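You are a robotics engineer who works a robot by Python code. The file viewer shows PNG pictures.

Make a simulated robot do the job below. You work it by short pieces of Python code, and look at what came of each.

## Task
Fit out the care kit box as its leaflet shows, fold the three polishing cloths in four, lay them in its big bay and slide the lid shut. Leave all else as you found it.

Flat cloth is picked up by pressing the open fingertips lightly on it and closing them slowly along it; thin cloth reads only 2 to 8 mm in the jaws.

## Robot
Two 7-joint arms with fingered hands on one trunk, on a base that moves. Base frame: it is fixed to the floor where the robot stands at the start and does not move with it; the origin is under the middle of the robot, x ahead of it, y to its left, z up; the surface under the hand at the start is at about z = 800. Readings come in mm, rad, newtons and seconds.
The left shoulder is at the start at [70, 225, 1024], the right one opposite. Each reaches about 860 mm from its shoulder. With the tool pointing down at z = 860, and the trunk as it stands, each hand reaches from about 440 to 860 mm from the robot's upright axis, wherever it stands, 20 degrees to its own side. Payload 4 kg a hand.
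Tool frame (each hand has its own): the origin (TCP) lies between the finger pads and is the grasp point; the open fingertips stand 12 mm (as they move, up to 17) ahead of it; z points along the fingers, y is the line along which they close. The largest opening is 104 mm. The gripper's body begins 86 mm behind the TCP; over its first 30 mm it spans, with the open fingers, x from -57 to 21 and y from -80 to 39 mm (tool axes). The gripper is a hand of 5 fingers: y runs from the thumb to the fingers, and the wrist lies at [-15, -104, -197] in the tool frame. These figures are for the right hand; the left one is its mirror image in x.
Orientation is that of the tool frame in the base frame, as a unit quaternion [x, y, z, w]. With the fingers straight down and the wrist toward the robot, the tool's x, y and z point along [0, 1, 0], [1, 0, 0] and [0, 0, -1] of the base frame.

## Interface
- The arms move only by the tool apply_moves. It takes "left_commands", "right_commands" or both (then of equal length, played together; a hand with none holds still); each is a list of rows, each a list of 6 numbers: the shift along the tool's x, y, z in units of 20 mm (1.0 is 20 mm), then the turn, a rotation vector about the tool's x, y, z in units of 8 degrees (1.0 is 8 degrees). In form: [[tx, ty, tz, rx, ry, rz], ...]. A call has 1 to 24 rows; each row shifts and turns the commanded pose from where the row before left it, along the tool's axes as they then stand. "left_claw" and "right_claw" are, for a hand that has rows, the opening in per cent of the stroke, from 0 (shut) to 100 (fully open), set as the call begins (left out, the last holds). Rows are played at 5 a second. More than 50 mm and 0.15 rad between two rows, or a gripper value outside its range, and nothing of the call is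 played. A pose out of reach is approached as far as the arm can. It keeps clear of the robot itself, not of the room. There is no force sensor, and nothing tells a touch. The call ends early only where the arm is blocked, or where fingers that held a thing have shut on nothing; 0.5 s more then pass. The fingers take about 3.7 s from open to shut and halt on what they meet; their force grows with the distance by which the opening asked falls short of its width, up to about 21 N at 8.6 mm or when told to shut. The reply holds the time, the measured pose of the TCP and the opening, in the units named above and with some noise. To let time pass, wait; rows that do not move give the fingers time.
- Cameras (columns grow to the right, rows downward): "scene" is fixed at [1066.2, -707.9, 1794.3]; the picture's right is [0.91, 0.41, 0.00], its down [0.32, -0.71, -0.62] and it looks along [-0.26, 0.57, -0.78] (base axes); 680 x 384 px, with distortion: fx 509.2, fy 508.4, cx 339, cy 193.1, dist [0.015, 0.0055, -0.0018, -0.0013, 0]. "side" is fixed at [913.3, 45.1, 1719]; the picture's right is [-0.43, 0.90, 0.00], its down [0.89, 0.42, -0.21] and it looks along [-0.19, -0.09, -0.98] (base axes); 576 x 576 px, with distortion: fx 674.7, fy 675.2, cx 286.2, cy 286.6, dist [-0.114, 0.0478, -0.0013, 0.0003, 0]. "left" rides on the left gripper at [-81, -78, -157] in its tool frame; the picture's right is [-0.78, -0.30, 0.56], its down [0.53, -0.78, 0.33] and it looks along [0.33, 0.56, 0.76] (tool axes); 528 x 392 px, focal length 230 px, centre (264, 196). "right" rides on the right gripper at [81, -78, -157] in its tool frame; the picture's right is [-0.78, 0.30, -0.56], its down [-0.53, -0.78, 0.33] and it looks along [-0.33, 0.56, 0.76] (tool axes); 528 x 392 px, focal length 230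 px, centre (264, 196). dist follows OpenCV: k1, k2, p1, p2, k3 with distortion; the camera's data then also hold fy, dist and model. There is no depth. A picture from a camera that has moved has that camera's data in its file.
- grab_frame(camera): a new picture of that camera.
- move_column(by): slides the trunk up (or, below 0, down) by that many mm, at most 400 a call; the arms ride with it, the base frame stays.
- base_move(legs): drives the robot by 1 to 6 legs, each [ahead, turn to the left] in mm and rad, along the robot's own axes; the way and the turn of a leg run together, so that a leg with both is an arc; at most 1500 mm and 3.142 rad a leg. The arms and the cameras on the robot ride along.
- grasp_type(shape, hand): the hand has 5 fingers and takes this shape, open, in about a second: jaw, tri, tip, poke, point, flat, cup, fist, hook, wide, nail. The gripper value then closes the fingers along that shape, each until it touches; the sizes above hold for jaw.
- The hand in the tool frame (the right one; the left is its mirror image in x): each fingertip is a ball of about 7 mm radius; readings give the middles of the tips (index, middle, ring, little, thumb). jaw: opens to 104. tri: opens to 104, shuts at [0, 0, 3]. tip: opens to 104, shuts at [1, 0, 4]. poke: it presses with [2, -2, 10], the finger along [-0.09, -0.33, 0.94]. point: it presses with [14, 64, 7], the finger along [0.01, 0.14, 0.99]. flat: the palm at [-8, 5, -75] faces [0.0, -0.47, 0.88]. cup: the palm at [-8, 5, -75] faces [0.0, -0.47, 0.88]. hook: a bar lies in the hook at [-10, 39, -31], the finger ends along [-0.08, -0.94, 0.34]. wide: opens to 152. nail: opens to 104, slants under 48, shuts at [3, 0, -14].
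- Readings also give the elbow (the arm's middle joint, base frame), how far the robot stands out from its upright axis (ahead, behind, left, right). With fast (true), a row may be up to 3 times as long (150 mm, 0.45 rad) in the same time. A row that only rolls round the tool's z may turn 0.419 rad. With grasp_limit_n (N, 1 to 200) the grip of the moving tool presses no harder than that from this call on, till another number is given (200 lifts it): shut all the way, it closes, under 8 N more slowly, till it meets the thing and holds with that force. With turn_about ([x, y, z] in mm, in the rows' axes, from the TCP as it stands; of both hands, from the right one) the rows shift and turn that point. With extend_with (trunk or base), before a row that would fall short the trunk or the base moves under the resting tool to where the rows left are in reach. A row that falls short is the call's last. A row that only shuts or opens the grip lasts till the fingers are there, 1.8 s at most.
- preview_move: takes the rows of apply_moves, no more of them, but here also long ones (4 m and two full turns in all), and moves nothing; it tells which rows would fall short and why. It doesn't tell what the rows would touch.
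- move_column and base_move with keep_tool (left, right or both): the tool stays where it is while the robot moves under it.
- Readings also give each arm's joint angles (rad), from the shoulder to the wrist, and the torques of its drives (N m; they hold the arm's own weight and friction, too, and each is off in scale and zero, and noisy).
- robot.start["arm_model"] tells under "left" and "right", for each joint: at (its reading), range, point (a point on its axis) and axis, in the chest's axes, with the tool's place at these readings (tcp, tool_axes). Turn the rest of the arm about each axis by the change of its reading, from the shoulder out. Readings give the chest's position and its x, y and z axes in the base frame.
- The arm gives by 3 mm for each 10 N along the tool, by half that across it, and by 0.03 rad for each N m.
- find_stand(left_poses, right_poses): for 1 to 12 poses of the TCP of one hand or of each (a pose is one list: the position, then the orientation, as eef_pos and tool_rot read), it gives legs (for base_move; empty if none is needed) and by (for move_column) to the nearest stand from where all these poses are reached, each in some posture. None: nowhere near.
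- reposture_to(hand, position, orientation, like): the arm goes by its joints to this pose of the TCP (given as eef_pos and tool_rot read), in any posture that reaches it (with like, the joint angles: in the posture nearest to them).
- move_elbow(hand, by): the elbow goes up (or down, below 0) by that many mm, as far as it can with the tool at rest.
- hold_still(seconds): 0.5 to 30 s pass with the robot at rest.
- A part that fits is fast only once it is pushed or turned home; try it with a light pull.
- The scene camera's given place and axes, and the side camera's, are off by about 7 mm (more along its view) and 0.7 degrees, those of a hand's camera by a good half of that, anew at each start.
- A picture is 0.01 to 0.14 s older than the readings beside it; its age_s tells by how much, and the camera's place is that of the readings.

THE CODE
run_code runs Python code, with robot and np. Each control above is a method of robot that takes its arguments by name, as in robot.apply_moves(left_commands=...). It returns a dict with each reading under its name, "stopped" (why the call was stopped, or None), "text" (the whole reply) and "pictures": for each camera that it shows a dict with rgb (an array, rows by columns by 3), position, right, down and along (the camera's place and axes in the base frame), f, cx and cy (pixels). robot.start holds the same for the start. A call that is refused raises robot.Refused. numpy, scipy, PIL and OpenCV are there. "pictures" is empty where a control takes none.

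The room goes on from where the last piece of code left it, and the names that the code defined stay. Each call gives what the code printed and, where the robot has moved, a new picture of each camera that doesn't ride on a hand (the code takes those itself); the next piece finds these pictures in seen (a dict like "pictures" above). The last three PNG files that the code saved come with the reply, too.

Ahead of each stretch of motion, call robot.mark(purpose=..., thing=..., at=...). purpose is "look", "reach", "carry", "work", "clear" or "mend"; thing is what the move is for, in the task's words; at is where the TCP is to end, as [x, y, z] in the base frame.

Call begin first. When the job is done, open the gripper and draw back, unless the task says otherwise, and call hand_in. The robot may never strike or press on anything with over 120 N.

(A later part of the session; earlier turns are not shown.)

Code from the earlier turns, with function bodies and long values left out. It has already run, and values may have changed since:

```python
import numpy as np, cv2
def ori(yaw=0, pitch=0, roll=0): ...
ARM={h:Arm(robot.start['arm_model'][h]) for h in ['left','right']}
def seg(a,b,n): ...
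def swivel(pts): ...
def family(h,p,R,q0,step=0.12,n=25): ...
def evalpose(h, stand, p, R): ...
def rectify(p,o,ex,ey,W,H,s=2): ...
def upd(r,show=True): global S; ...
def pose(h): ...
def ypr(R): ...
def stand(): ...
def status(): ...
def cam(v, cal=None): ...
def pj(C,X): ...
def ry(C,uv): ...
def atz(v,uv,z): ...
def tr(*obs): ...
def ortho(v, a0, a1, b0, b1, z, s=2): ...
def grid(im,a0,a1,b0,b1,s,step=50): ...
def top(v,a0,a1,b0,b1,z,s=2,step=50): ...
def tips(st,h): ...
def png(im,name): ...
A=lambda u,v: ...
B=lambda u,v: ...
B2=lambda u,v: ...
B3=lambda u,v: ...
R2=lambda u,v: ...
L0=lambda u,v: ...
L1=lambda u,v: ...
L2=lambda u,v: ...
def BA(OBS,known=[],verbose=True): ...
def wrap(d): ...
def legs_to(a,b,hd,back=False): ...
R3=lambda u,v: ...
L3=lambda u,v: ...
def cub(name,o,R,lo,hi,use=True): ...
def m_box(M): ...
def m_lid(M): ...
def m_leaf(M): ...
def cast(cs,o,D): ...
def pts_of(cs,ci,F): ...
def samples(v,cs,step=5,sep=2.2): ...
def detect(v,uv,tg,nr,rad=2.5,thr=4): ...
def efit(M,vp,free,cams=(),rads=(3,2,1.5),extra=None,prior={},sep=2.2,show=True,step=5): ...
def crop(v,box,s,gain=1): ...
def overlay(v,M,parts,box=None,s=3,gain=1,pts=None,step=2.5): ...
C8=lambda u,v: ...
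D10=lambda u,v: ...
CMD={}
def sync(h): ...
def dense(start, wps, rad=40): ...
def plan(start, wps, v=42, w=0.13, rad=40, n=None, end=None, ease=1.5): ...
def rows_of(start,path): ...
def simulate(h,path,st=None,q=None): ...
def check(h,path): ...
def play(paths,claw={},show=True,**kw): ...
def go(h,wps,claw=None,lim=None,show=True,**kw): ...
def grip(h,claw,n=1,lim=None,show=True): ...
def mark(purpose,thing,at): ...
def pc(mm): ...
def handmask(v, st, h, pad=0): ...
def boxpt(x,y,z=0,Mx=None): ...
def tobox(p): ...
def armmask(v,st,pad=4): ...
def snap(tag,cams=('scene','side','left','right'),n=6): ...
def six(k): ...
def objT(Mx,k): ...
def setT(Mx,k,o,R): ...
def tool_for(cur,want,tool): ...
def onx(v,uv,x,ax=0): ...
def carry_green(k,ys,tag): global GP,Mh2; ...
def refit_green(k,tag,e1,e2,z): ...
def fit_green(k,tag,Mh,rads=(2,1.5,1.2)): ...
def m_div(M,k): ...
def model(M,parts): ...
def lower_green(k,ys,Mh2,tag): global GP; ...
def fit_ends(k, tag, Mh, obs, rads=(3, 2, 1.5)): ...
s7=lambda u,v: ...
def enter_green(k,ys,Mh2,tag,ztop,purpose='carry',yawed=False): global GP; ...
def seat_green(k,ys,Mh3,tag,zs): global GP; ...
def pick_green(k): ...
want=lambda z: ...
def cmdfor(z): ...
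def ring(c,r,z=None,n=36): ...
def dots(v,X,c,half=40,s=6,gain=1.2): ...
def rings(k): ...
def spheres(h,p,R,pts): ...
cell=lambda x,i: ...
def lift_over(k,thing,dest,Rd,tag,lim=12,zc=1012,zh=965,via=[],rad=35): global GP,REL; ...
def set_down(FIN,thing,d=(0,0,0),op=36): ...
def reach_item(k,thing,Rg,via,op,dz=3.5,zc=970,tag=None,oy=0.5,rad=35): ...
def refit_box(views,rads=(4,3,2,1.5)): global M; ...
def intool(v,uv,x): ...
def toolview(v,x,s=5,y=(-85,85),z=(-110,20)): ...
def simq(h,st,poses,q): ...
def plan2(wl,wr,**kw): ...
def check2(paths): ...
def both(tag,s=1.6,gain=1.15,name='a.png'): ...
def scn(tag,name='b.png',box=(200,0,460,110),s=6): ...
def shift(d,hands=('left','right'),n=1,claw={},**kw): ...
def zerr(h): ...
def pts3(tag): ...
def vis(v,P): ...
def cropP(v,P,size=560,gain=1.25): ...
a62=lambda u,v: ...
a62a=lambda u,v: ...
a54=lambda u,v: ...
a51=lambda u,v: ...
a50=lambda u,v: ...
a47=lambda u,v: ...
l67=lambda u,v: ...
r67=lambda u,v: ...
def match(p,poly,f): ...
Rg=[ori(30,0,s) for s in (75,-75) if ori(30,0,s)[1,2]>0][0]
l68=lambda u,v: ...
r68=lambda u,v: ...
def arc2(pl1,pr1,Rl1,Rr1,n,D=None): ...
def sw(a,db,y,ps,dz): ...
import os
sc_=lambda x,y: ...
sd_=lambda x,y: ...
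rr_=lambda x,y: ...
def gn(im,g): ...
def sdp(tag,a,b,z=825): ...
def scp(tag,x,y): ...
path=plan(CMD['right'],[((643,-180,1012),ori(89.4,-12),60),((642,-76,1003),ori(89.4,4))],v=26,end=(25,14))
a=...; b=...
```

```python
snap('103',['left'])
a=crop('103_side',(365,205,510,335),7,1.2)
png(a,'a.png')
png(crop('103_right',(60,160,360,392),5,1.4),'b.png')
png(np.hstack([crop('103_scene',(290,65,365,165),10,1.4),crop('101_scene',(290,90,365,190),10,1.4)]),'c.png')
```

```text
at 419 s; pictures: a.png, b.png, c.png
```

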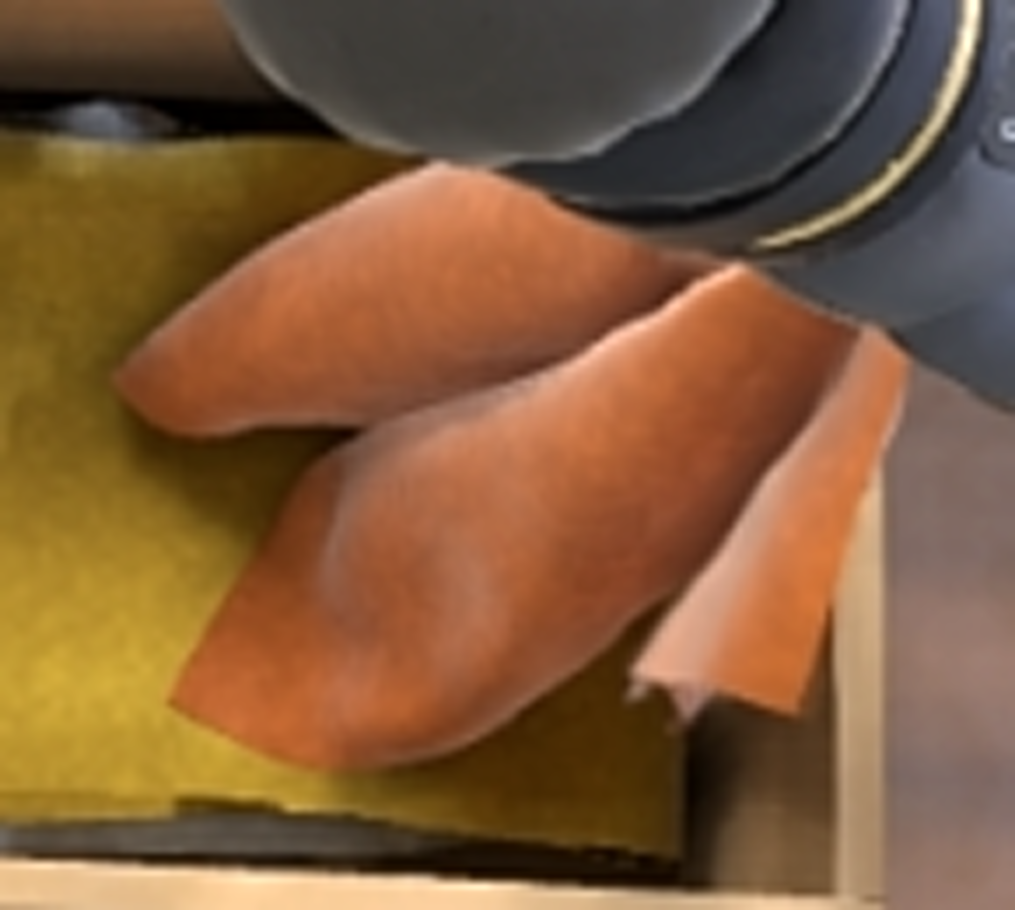

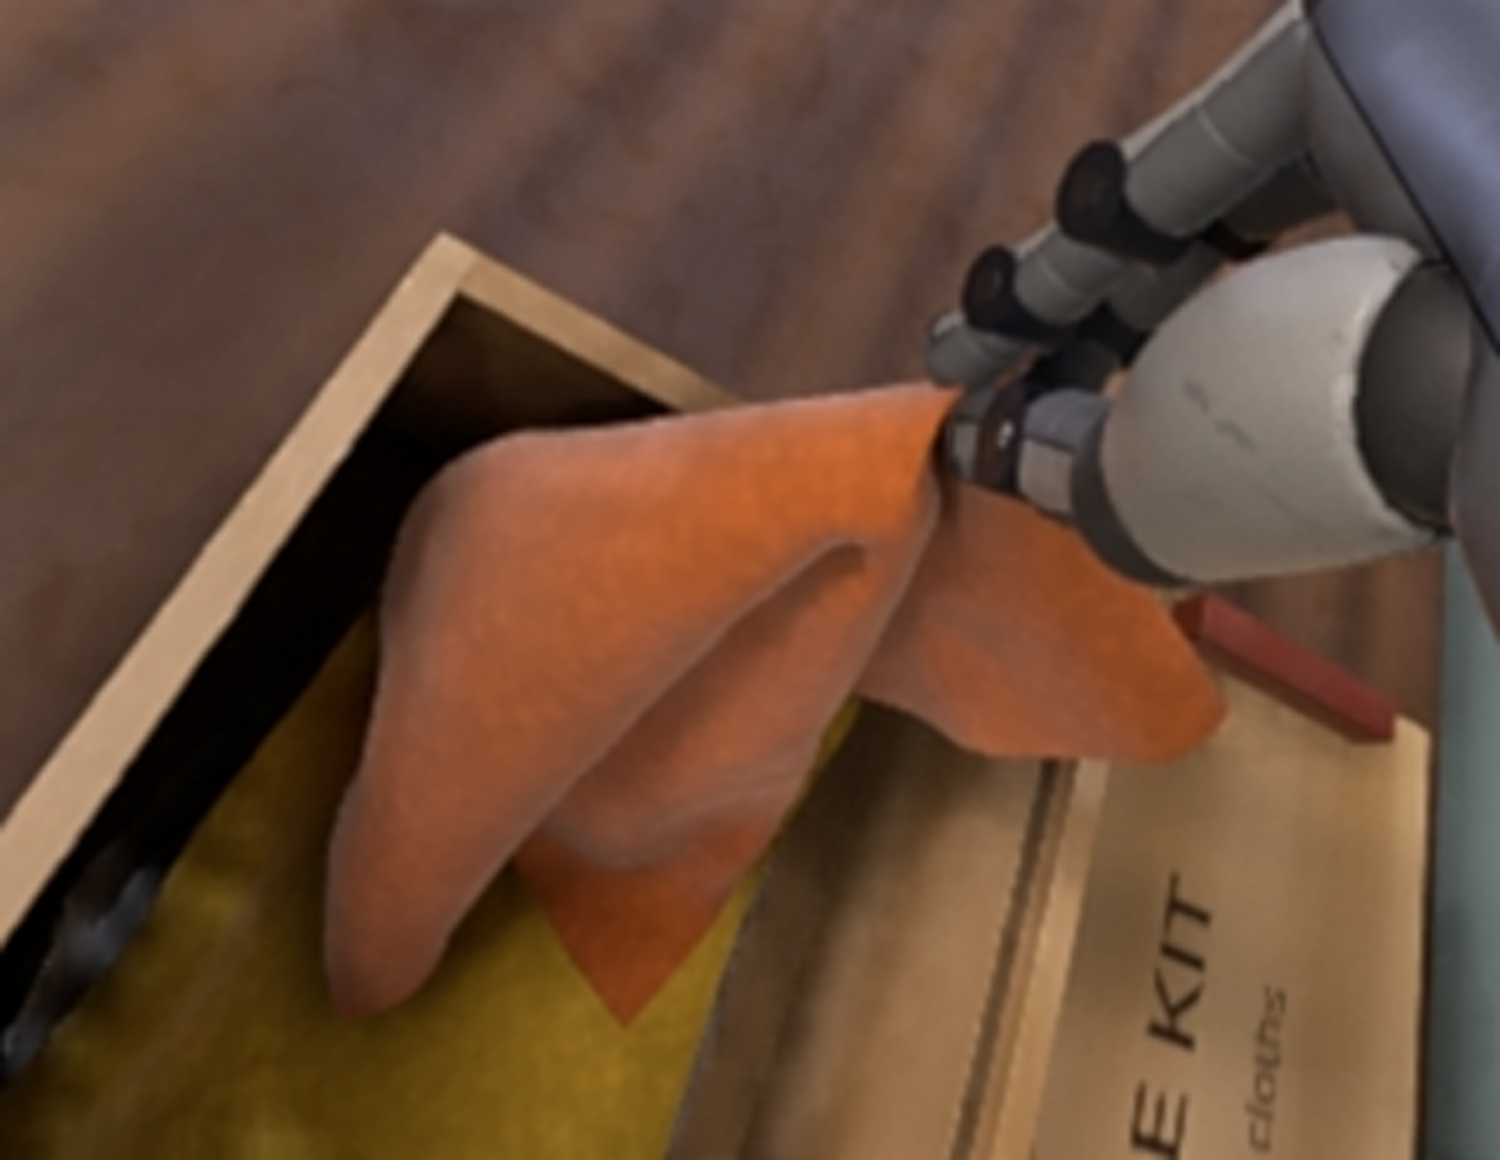

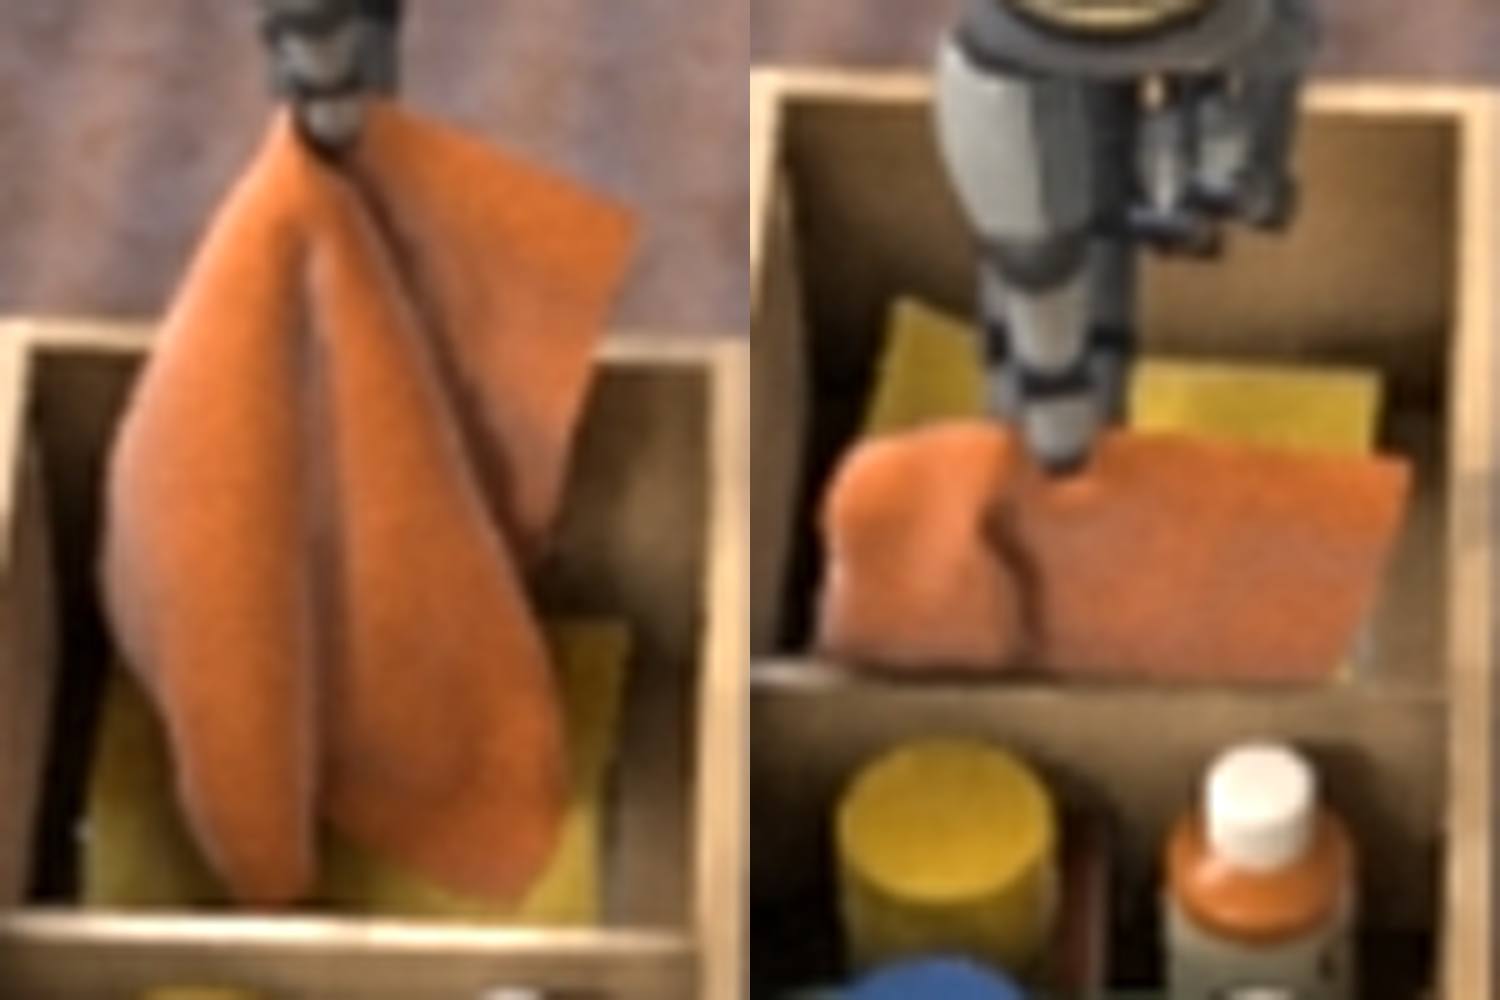

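```python
mark("mend","orange polishing cloth",(620,170,1085))
path=plan(CMD['right'],[((643,-80,1175),ori(89.4,0),50),((630,60,1165),ori(89,0),60),((620,170,1085),ori(88,0))],v=36,end=(40,18))
if check('right',path):
    play({'right':path})
    robot.hold_still(seconds=0.5) if False else None
    snap('104',['side','right','scene','left'])
    both('104'); scn('104')
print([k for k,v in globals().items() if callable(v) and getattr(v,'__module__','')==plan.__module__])
```

```text
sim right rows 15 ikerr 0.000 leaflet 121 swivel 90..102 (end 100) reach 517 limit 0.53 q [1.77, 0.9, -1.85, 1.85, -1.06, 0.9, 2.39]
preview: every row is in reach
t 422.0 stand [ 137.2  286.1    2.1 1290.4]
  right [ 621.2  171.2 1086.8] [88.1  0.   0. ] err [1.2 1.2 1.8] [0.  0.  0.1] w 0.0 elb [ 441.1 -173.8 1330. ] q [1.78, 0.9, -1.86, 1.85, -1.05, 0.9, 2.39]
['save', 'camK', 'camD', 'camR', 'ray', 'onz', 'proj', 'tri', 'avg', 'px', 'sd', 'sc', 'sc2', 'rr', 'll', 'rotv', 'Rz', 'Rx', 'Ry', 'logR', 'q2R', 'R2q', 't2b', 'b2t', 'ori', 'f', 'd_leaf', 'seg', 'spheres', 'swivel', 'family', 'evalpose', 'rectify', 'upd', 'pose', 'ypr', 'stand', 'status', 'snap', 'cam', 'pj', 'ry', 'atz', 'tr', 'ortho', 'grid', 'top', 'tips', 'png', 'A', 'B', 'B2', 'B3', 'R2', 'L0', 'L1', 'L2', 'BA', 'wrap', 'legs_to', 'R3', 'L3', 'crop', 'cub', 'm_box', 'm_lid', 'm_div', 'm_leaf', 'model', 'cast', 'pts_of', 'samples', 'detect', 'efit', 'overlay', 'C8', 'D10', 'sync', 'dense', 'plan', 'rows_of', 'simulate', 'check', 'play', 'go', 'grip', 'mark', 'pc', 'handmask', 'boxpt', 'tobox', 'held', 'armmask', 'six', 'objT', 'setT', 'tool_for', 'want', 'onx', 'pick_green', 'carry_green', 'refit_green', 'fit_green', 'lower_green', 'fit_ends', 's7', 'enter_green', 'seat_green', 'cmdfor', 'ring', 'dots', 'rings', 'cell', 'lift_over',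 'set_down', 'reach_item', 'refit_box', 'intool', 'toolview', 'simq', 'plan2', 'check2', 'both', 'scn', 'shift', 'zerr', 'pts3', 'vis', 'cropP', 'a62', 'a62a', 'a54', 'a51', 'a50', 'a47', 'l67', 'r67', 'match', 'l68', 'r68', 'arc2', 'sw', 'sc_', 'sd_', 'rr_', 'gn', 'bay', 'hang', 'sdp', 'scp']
at 425 s; pictures: scene, side, a.png, b.png
```

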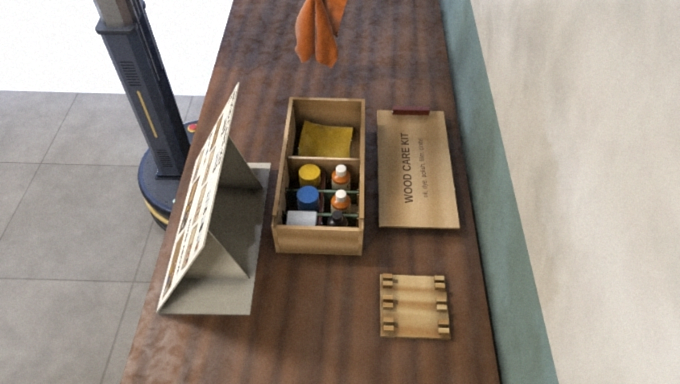

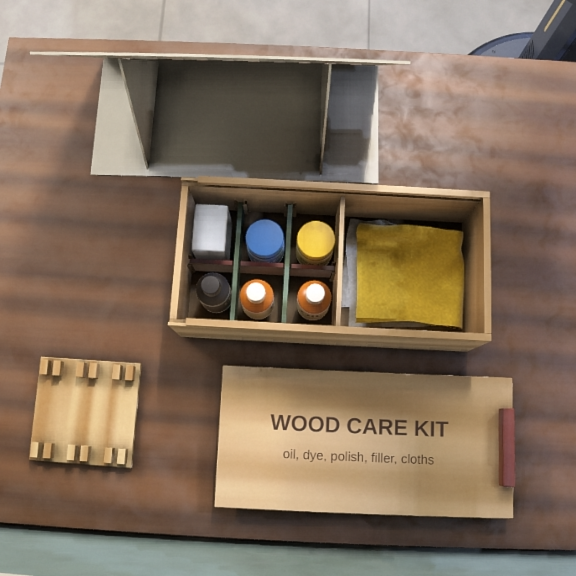

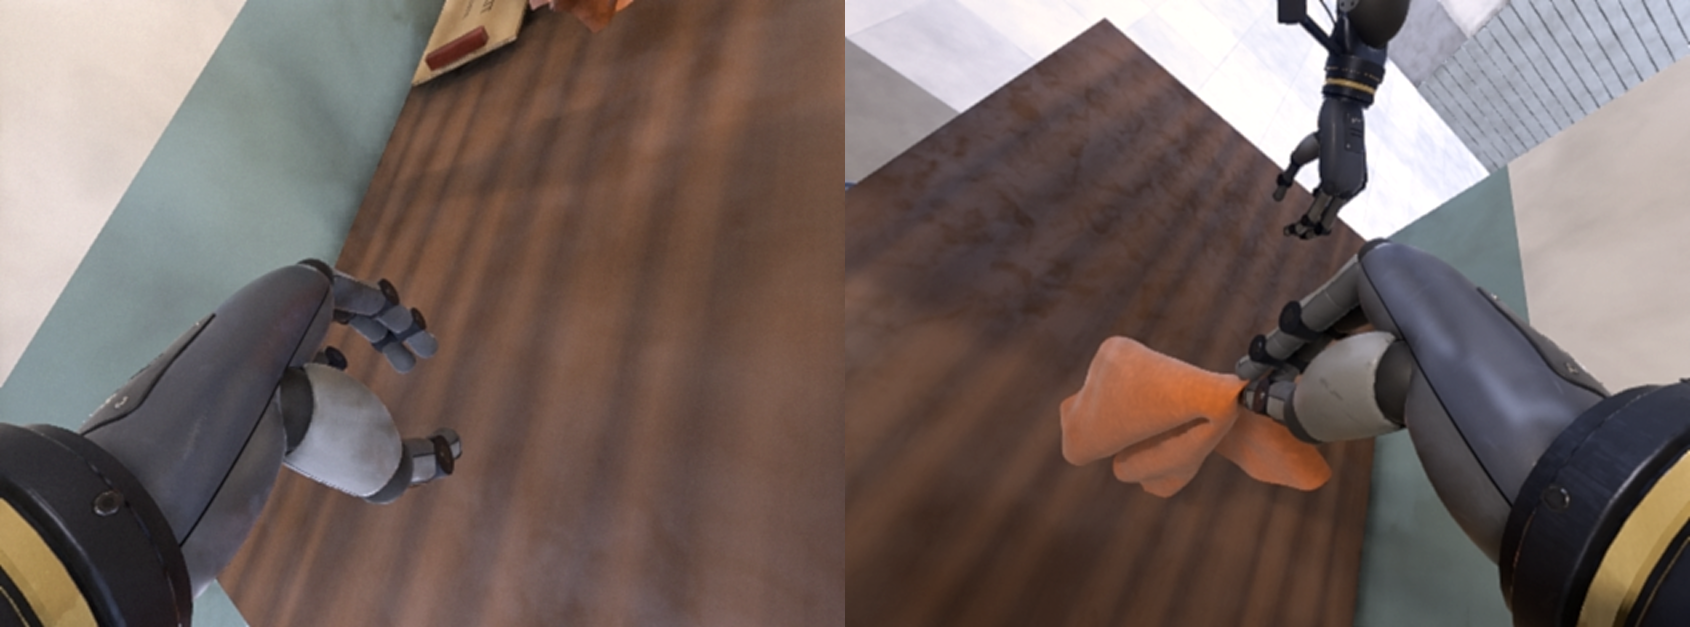

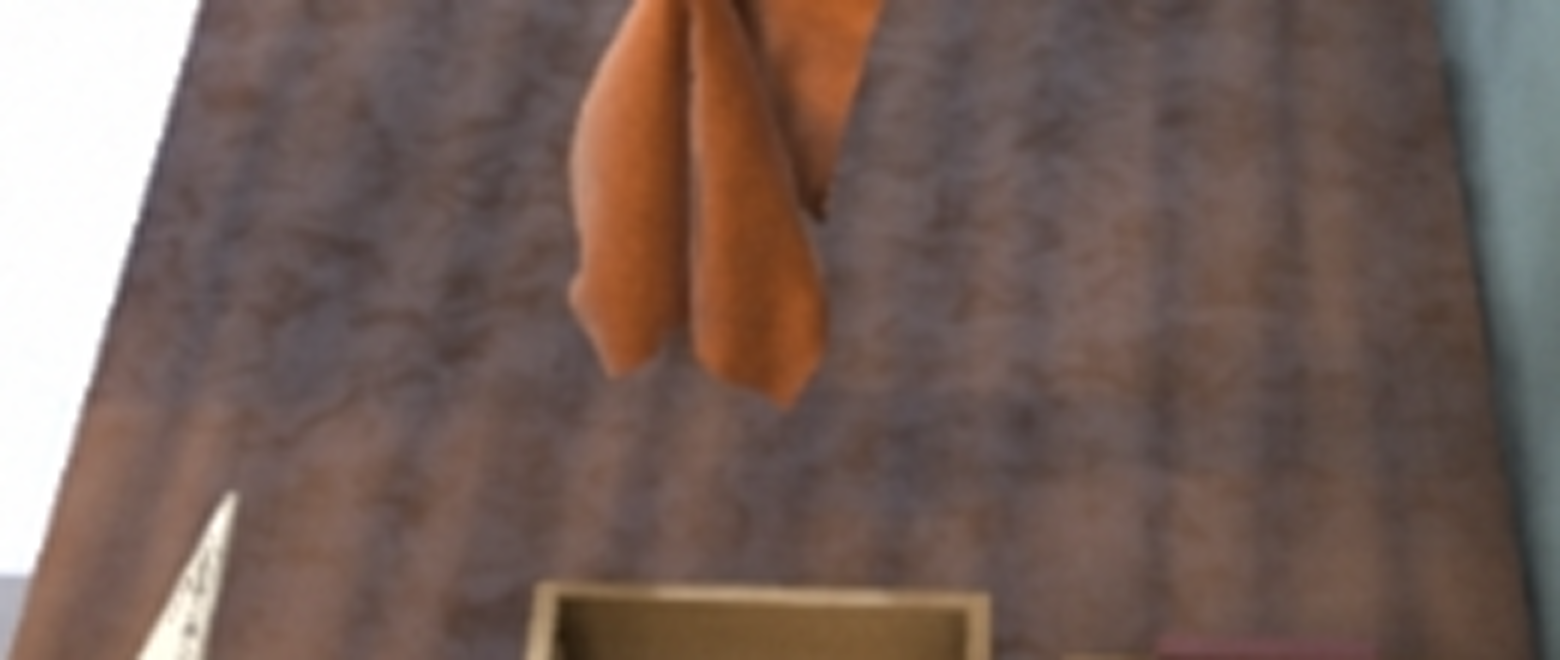

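```python
import linecache
keys=[k for k in linecache.cache if k.startswith('code')]
mine={k:''.join(linecache.cache[k][2]) for k in keys}
sel=[k for k in keys if 'cloth' in mine[k] and int(k[4:])<160]
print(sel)
first=int(sel[0][4:])
txt=''
for k in keys:
    if first<=int(k[4:])<160 and any(w in mine[k] for w in ('play(','go(','grip(','shift(')):
        txt+='#### '+k+'\n'+'\n'.join(l for l in mine[k].split('\n') if l.strip() and not l.lstrip().startswith(('png','both','scn','print','snap')))+'\n'
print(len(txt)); open('folds.txt','w').write(txt); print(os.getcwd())
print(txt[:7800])
```

```text
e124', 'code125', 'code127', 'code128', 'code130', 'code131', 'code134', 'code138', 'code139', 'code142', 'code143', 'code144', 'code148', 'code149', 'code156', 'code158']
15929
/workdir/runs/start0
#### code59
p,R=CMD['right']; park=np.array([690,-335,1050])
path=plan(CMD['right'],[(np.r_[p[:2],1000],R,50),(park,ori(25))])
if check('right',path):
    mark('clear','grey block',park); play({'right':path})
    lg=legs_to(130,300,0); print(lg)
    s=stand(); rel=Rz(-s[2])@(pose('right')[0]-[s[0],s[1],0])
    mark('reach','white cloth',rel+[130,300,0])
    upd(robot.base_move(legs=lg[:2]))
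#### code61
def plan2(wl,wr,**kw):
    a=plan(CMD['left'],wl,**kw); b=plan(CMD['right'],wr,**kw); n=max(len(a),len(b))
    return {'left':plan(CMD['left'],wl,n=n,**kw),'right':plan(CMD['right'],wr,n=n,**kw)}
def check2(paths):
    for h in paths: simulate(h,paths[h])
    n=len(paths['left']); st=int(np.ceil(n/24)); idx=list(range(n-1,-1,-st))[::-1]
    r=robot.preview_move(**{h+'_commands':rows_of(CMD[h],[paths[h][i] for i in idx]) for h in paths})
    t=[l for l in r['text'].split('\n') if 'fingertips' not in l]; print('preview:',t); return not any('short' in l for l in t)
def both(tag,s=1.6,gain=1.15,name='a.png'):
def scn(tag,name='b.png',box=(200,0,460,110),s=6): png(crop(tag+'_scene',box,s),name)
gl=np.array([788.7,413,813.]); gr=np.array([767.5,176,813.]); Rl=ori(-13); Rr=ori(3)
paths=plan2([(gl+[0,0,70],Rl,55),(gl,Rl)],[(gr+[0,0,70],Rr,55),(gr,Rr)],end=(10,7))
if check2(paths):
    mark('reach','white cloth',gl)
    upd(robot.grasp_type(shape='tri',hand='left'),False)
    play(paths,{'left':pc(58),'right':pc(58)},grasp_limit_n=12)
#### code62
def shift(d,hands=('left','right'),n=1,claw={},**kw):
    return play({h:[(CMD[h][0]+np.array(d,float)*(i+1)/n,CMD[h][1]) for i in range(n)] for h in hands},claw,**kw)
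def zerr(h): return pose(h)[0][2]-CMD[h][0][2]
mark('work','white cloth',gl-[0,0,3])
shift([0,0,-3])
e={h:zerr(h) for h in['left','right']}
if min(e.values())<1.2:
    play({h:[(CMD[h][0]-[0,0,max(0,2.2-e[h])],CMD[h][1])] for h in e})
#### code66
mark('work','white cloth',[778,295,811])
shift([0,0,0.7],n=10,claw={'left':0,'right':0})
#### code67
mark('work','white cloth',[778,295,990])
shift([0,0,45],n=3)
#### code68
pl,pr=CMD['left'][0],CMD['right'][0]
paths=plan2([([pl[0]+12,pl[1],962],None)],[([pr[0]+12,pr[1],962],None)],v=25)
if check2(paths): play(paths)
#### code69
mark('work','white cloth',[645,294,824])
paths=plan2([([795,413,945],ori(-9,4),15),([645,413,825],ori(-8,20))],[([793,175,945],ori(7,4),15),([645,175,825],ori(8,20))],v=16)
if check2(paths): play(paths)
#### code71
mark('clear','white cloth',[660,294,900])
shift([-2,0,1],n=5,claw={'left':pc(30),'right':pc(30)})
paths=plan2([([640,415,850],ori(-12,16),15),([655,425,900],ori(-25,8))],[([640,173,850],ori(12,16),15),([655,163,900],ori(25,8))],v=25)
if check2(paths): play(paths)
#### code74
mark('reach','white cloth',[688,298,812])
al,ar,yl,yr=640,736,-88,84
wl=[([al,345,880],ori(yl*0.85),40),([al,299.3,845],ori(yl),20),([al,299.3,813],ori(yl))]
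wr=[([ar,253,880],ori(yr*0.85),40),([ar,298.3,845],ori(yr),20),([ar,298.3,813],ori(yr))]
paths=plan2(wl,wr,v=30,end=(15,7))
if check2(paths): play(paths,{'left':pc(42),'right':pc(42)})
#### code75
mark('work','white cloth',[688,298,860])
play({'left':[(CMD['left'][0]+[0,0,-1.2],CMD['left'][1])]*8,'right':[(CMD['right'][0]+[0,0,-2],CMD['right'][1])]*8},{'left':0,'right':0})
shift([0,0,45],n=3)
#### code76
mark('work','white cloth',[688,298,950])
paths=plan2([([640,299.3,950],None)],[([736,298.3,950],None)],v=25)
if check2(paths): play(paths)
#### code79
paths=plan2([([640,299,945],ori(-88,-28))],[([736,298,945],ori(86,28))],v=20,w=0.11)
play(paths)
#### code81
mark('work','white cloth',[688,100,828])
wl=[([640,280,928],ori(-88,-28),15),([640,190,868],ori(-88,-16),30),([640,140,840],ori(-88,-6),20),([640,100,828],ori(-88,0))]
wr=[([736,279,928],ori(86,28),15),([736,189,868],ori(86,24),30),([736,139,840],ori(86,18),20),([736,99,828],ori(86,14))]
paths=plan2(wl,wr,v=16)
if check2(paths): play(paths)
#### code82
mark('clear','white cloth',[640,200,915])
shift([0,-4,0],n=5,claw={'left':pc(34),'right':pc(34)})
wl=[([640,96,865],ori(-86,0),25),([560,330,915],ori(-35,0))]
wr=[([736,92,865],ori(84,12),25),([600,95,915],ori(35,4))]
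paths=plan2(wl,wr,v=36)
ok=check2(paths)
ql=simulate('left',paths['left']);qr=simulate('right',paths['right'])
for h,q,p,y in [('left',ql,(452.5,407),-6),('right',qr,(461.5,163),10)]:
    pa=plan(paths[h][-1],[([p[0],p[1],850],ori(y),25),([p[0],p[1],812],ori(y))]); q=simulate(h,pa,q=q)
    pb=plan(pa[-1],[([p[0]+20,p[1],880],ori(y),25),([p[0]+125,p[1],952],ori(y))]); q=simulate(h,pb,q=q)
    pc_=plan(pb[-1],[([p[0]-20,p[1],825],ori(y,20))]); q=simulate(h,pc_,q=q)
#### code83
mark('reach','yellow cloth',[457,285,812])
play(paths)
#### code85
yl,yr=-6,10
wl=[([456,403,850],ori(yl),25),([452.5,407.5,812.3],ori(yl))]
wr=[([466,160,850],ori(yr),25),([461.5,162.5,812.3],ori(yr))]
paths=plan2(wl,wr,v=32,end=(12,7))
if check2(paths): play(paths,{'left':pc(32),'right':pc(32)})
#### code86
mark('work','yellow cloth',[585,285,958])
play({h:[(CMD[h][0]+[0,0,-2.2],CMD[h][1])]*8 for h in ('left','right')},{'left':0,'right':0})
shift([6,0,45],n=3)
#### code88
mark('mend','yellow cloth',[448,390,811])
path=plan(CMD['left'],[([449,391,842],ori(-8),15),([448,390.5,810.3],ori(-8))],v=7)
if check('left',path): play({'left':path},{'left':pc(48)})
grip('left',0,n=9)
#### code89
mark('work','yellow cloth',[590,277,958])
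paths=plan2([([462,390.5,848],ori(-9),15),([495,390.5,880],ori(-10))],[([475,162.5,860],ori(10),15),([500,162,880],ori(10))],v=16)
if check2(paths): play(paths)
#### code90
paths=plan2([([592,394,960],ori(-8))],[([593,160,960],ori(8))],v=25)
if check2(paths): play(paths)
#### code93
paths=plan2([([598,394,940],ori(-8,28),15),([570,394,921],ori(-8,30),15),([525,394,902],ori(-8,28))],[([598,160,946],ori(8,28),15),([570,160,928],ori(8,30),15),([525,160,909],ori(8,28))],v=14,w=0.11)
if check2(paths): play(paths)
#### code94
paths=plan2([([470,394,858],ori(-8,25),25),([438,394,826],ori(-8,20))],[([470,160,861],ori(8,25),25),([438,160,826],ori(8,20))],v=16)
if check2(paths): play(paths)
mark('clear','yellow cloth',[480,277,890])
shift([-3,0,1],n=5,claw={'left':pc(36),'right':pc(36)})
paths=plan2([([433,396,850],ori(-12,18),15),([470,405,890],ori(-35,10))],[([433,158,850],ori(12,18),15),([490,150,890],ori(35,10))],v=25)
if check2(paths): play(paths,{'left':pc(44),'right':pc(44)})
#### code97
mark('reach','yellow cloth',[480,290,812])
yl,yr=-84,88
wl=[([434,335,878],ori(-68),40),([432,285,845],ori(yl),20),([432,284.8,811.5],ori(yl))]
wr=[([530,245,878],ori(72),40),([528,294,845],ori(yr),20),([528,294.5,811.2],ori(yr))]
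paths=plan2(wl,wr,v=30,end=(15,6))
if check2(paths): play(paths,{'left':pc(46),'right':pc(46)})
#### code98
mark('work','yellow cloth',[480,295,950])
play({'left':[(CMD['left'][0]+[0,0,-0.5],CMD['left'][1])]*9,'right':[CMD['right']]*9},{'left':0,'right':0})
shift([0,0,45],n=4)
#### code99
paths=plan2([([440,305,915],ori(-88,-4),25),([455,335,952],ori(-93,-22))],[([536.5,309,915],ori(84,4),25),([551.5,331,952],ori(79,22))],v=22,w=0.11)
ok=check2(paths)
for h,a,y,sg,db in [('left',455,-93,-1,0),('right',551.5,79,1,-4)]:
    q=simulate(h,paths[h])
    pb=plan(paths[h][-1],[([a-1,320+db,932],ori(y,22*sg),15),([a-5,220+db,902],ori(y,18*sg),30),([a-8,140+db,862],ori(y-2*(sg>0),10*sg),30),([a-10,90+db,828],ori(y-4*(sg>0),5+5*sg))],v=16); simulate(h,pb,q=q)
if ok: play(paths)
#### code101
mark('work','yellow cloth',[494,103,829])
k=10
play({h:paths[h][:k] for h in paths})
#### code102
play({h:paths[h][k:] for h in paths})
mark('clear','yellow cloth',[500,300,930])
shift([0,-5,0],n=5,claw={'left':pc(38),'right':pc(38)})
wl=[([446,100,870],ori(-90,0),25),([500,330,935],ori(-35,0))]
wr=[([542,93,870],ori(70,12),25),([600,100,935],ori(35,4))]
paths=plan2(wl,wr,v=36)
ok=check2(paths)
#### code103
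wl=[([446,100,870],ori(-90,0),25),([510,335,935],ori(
at 425 s; pictures: none, as the robot has not moved
```

```python
snap('104a',['right','scene','left'])
a=crop('104a_left',(315,0,415,40),10,1.3); b=crop('104a_scene',(285,0,355,75),10,1.3); c=crop('104a_right',(125,200,315,320),6,1.2)
png(a,'a.png'); png(np.hstack([b[:720],c[:720]]),'b.png')
print(cam('104a_left')['o'],cam('104a_right')['o'],cam('104a_scene')['o'])
```

```text
[ 537.2  482.4 1085.7] [ 538.2   92.6 1243.1] [  707.5 -1060.5  1784.6]
at 425 s; pictures: a.png, b.png
```

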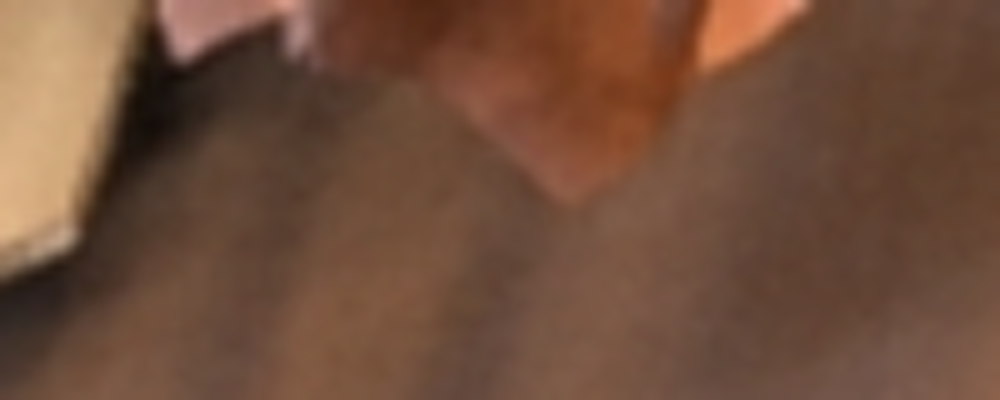

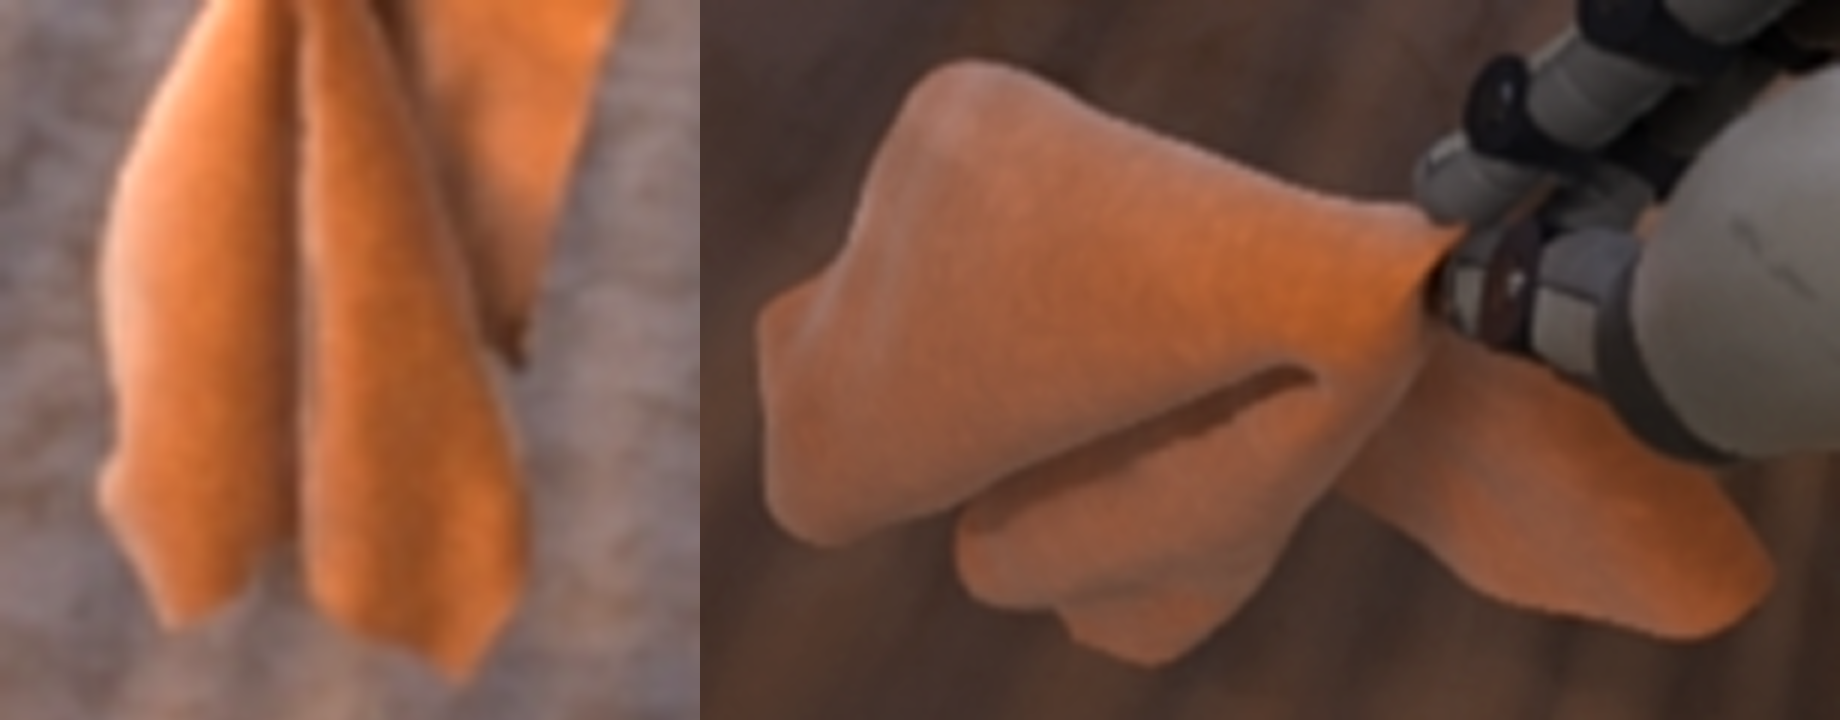

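```python
L_=lambda x,y:('104a_left',(315+x/10-.5,y/10-.5)); S_=lambda x,y:('104a_scene',(285+x/10-.5,y/10-.5)); R_=lambda x,y:('104a_right',(125+(x-700)/6-.5,200+y/6-.5))
print('C3',tr(S_(458,688),L_(182,66)),tr(S_(458,688),R_(1155,668)),tr(S_(458,688),R_(1075,635)))
print('near flute',tr(S_(175,630),R_(820,545)),tr(S_(175,630),R_(772,505)),tr(S_(100,495),R_(760,315)))
for z in (830,840,850,870): print(z,atz(*L_(575,208),z))
print('short',tr(S_(522,368),L_(182,66)))
```

```text
C3 (array([678.2,  98.3, 891.9]), [25.8, 25.8]) (array([662.6, 114.4, 872.7]), [10.3, 10.3]) (array([653.3, 118.9, 863.3]), [0.2, 0.2])
near flute (array([579.7, 114.6, 886.5]), [5.9, 5.9]) (array([573.2, 120.2, 880.3]), [0.0, 0.0]) (array([550.2, 151. , 902.6]), [0.9, 0.9])
830 [671.2  62.3 830. ]
840 [665.9  78.7 840. ]
850 [660.7  95.1 850. ]
870 [650.2 128.  870. ]
short (array([671.1, 172.9, 932.5]), [1.3, 1.3])
at 425 s; pictures: none, as the robot has not moved
```

```python
path=plan(CMD['right'],[((620,310,1045),ori(88,0))],v=26,end=(30,12))
if check('right',path):
    play({'right':path})
    snap('105',['right','scene','left'])
    both('105'); scn('105')
    png(crop('105_left',(300,0,520,150),6,1.3),'c.png')
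```

```text
sim right rows 9 ikerr 0.000 leaflet 212 swivel 101..106 (end 106) reach 442 limit 0.33 q [1.72, 0.51, -1.92, 1.75, -1.2, 0.68, 2.67]
preview: every row is in reach
t 426.7 stand [ 137.2  285.8    2.1 1289.9]
  right [ 620.7  310.6 1047.5] [88.1  0.   0. ] err [0.7 0.6 2.5] [0.  0.  0.1] w 0.0 elb [ 515.3  -68.3 1332. ] q [1.74, 0.5, -1.92, 1.74, -1.18, 0.68, 2.67]
at 429 s; pictures: scene, side, a.png, b.png, c.png
```

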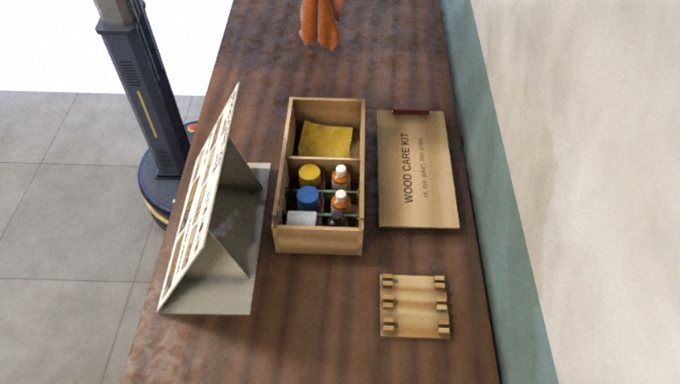

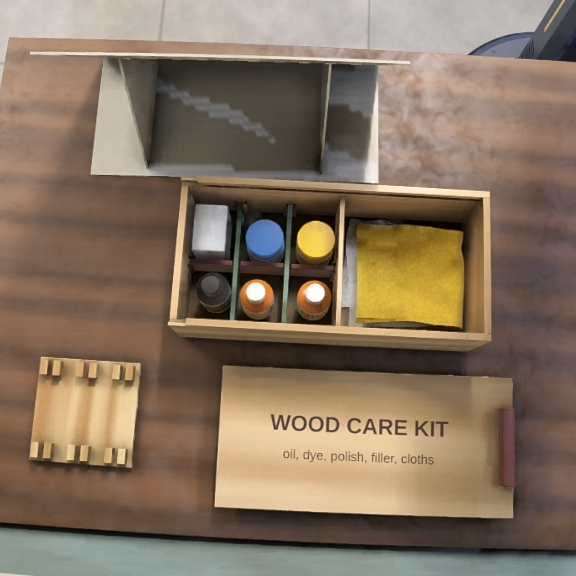

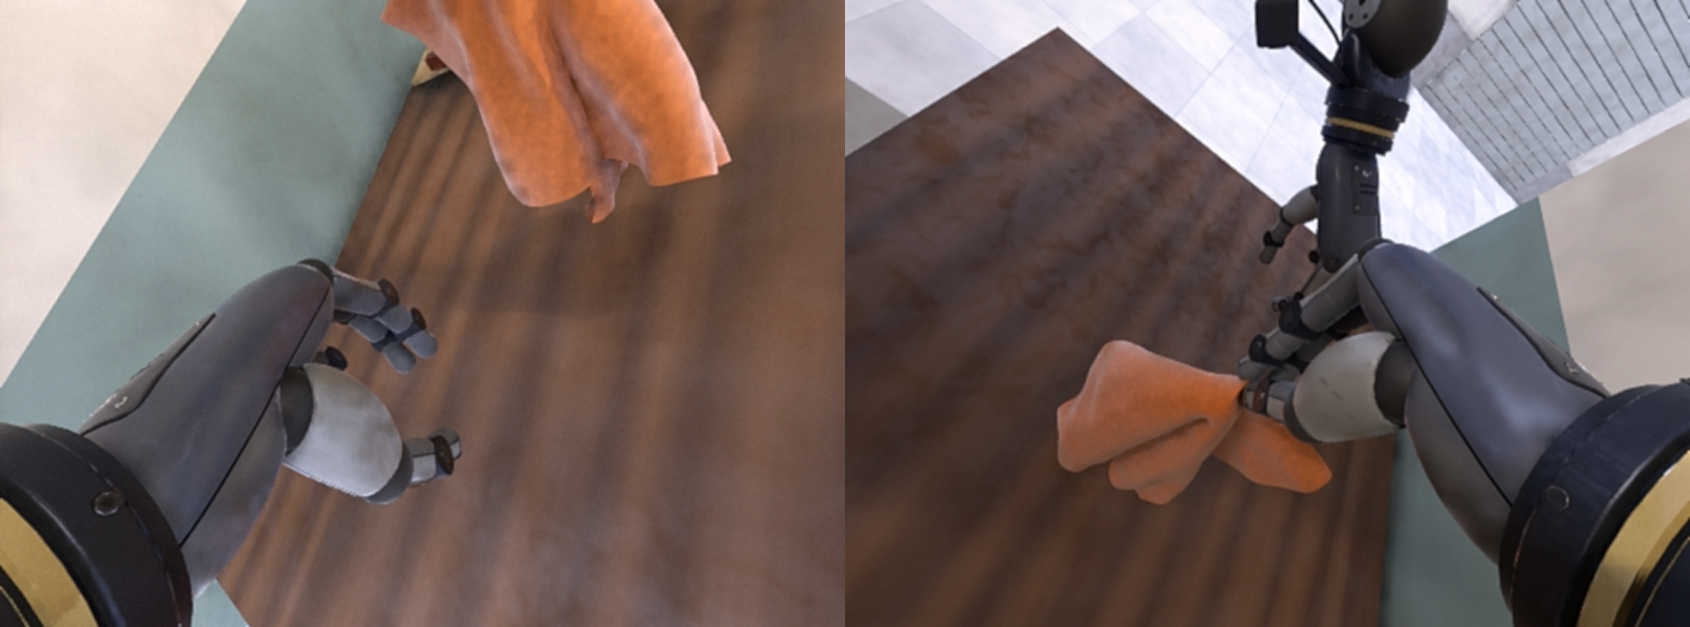

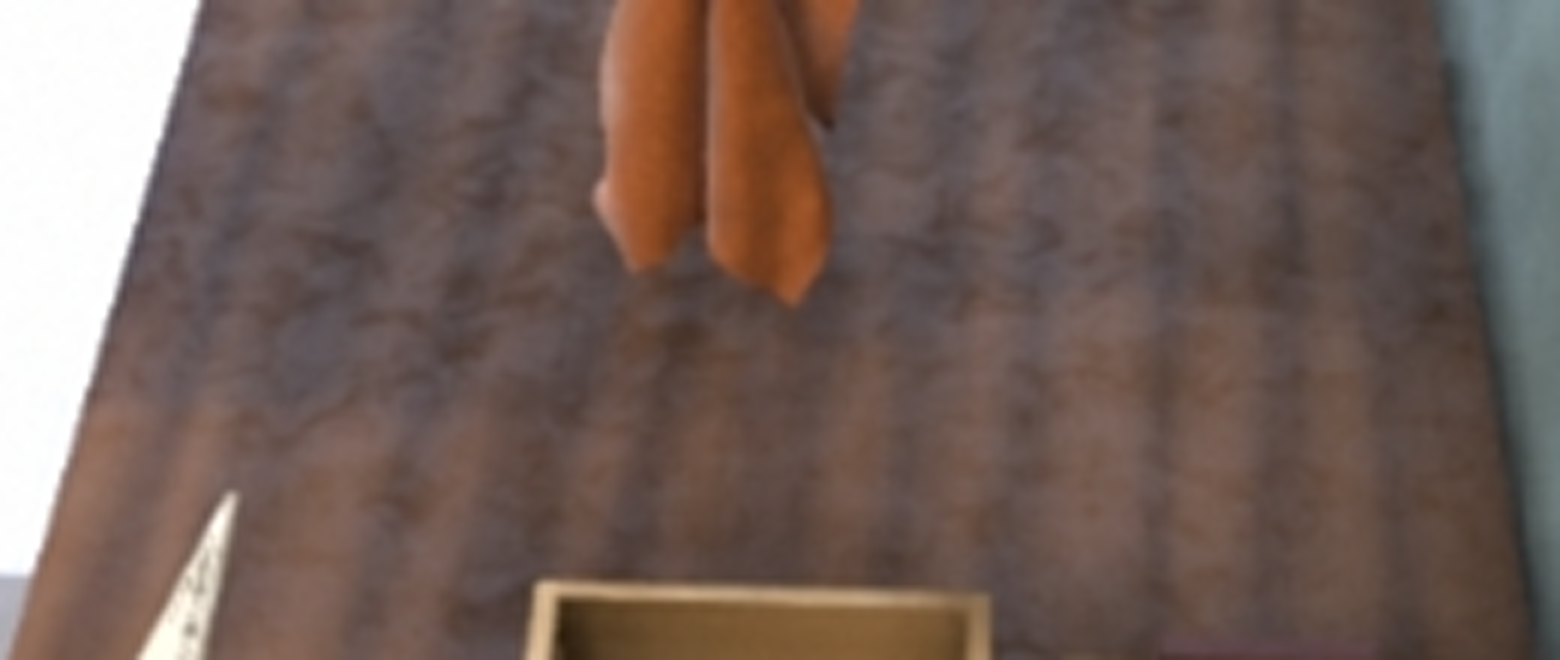

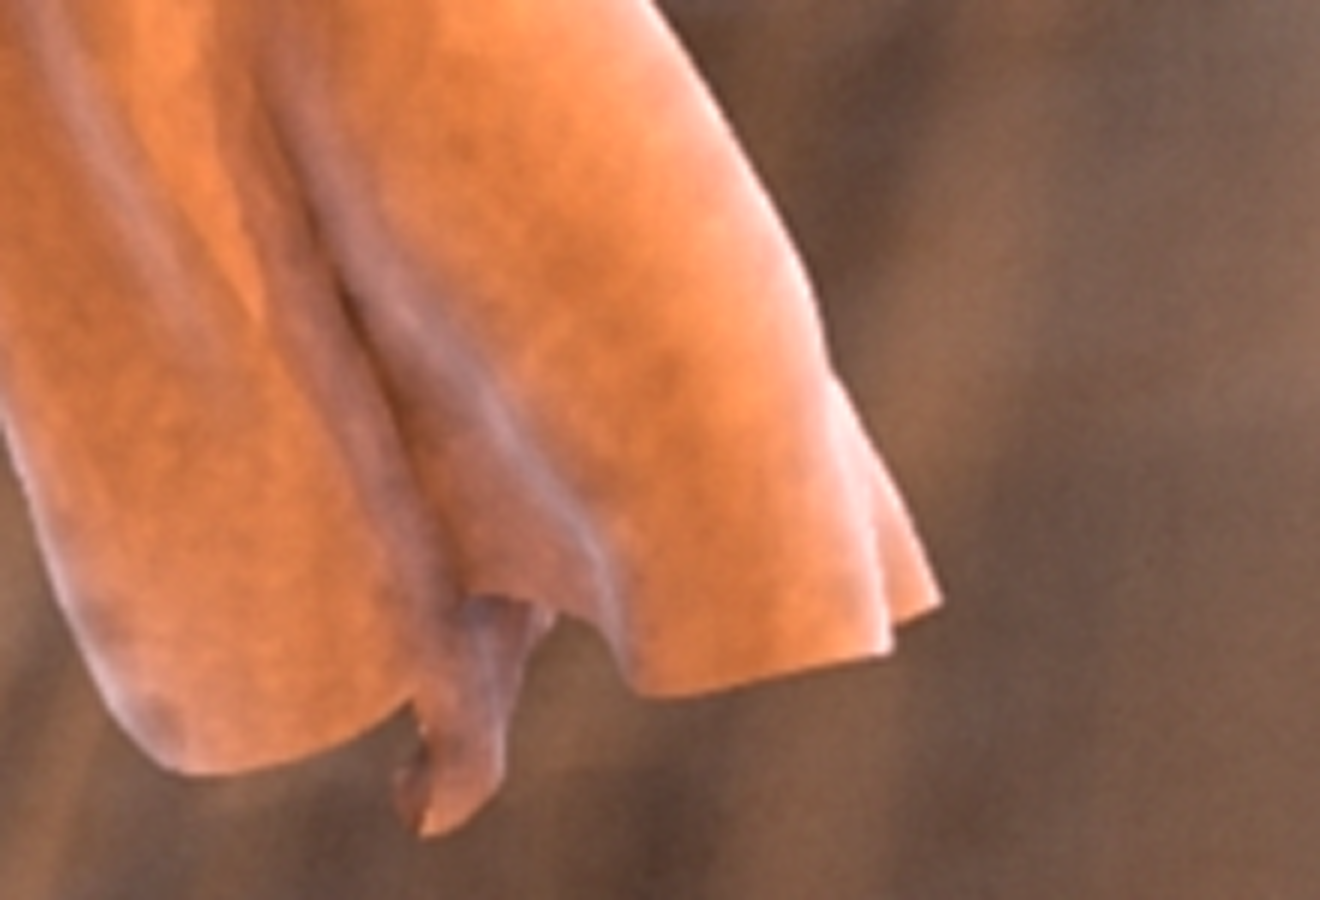

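```python
print(ARM['right'].rng.round(2).tolist())
for e,yw in (((445,385,850),70),((440,350,850),75),((440,320,850),80)):
    e=np.array(e,float); s=CMD['right'][0]
    wps=[(s+(e-s)*[0.14,0.14,0.12],ori(86),15),(s+(e-s)*[0.58,0.58,0.52],ori((88+yw)/2,0),40),(e,ori(yw,0))]
    path=plan(CMD['right'],wps,v=20); simulate('right',path)
```

```text
[[-1.15, 2.97], [-0.4, 2.57], [-2.57, 2.57], [0.03, 2.51], [-2.86, 2.86], [-2.01, 2.01], [-3.0, 3.0]]
sim right rows 16 ikerr 0.073 leaflet 243 swivel 107..148 (end 135) reach 439 limit 0.02 q [1.65, -0.16, -2.55, 1.97, 0.04, -0.65, 2.03]
sim right rows 15 ikerr 0.084 leaflet 242 swivel 108..146 (end 132) reach 438 limit 0.02 q [1.62, -0.01, -2.55, 2.04, -0.04, -0.61, 1.88]
sim right rows 15 ikerr 0.090 leaflet 242 swivel 107..144 (end 130) reach 438 limit 0.02 q [1.6, 0.13, -2.55, 2.07, -0.09, -0.53, 1.73]
at 429 s; pictures: none, as the robot has not moved
```

```python
print('Rg',ypr(Rg))
for e,yw in (((490,370,862),50),((495,385,862),40)):
    e=np.array(e,float); s=CMD['right'][0]
    wps=[(s+(e-s)*[0.12,0.12,0.13],ori(82),15),(s+(e-s)*[0.62,0.62,0.50],ori((88+yw)/2-6,0),40),(e,ori(yw,0))]
    path=plan(CMD['right'],wps,v=20); ok=check('right',path)
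```

```text
Rg [30.  0. 75.]
sim right rows 14 ikerr 0.111 leaflet 244 swivel 108..149 (end 138) reach 438 limit 0.02 q [1.7, -0.16, -2.55, 1.98, 0.21, -0.79, 2.21]
preview: every row is in reach
sim right rows 14 ikerr 0.117 leaflet 244 swivel 108..150 (end 140) reach 438 limit 0.02 q [1.73, -0.28, -2.55, 1.94, 0.36, -0.87, 2.35]
preview: every row is in reach
at 429 s; pictures: scene, side
```

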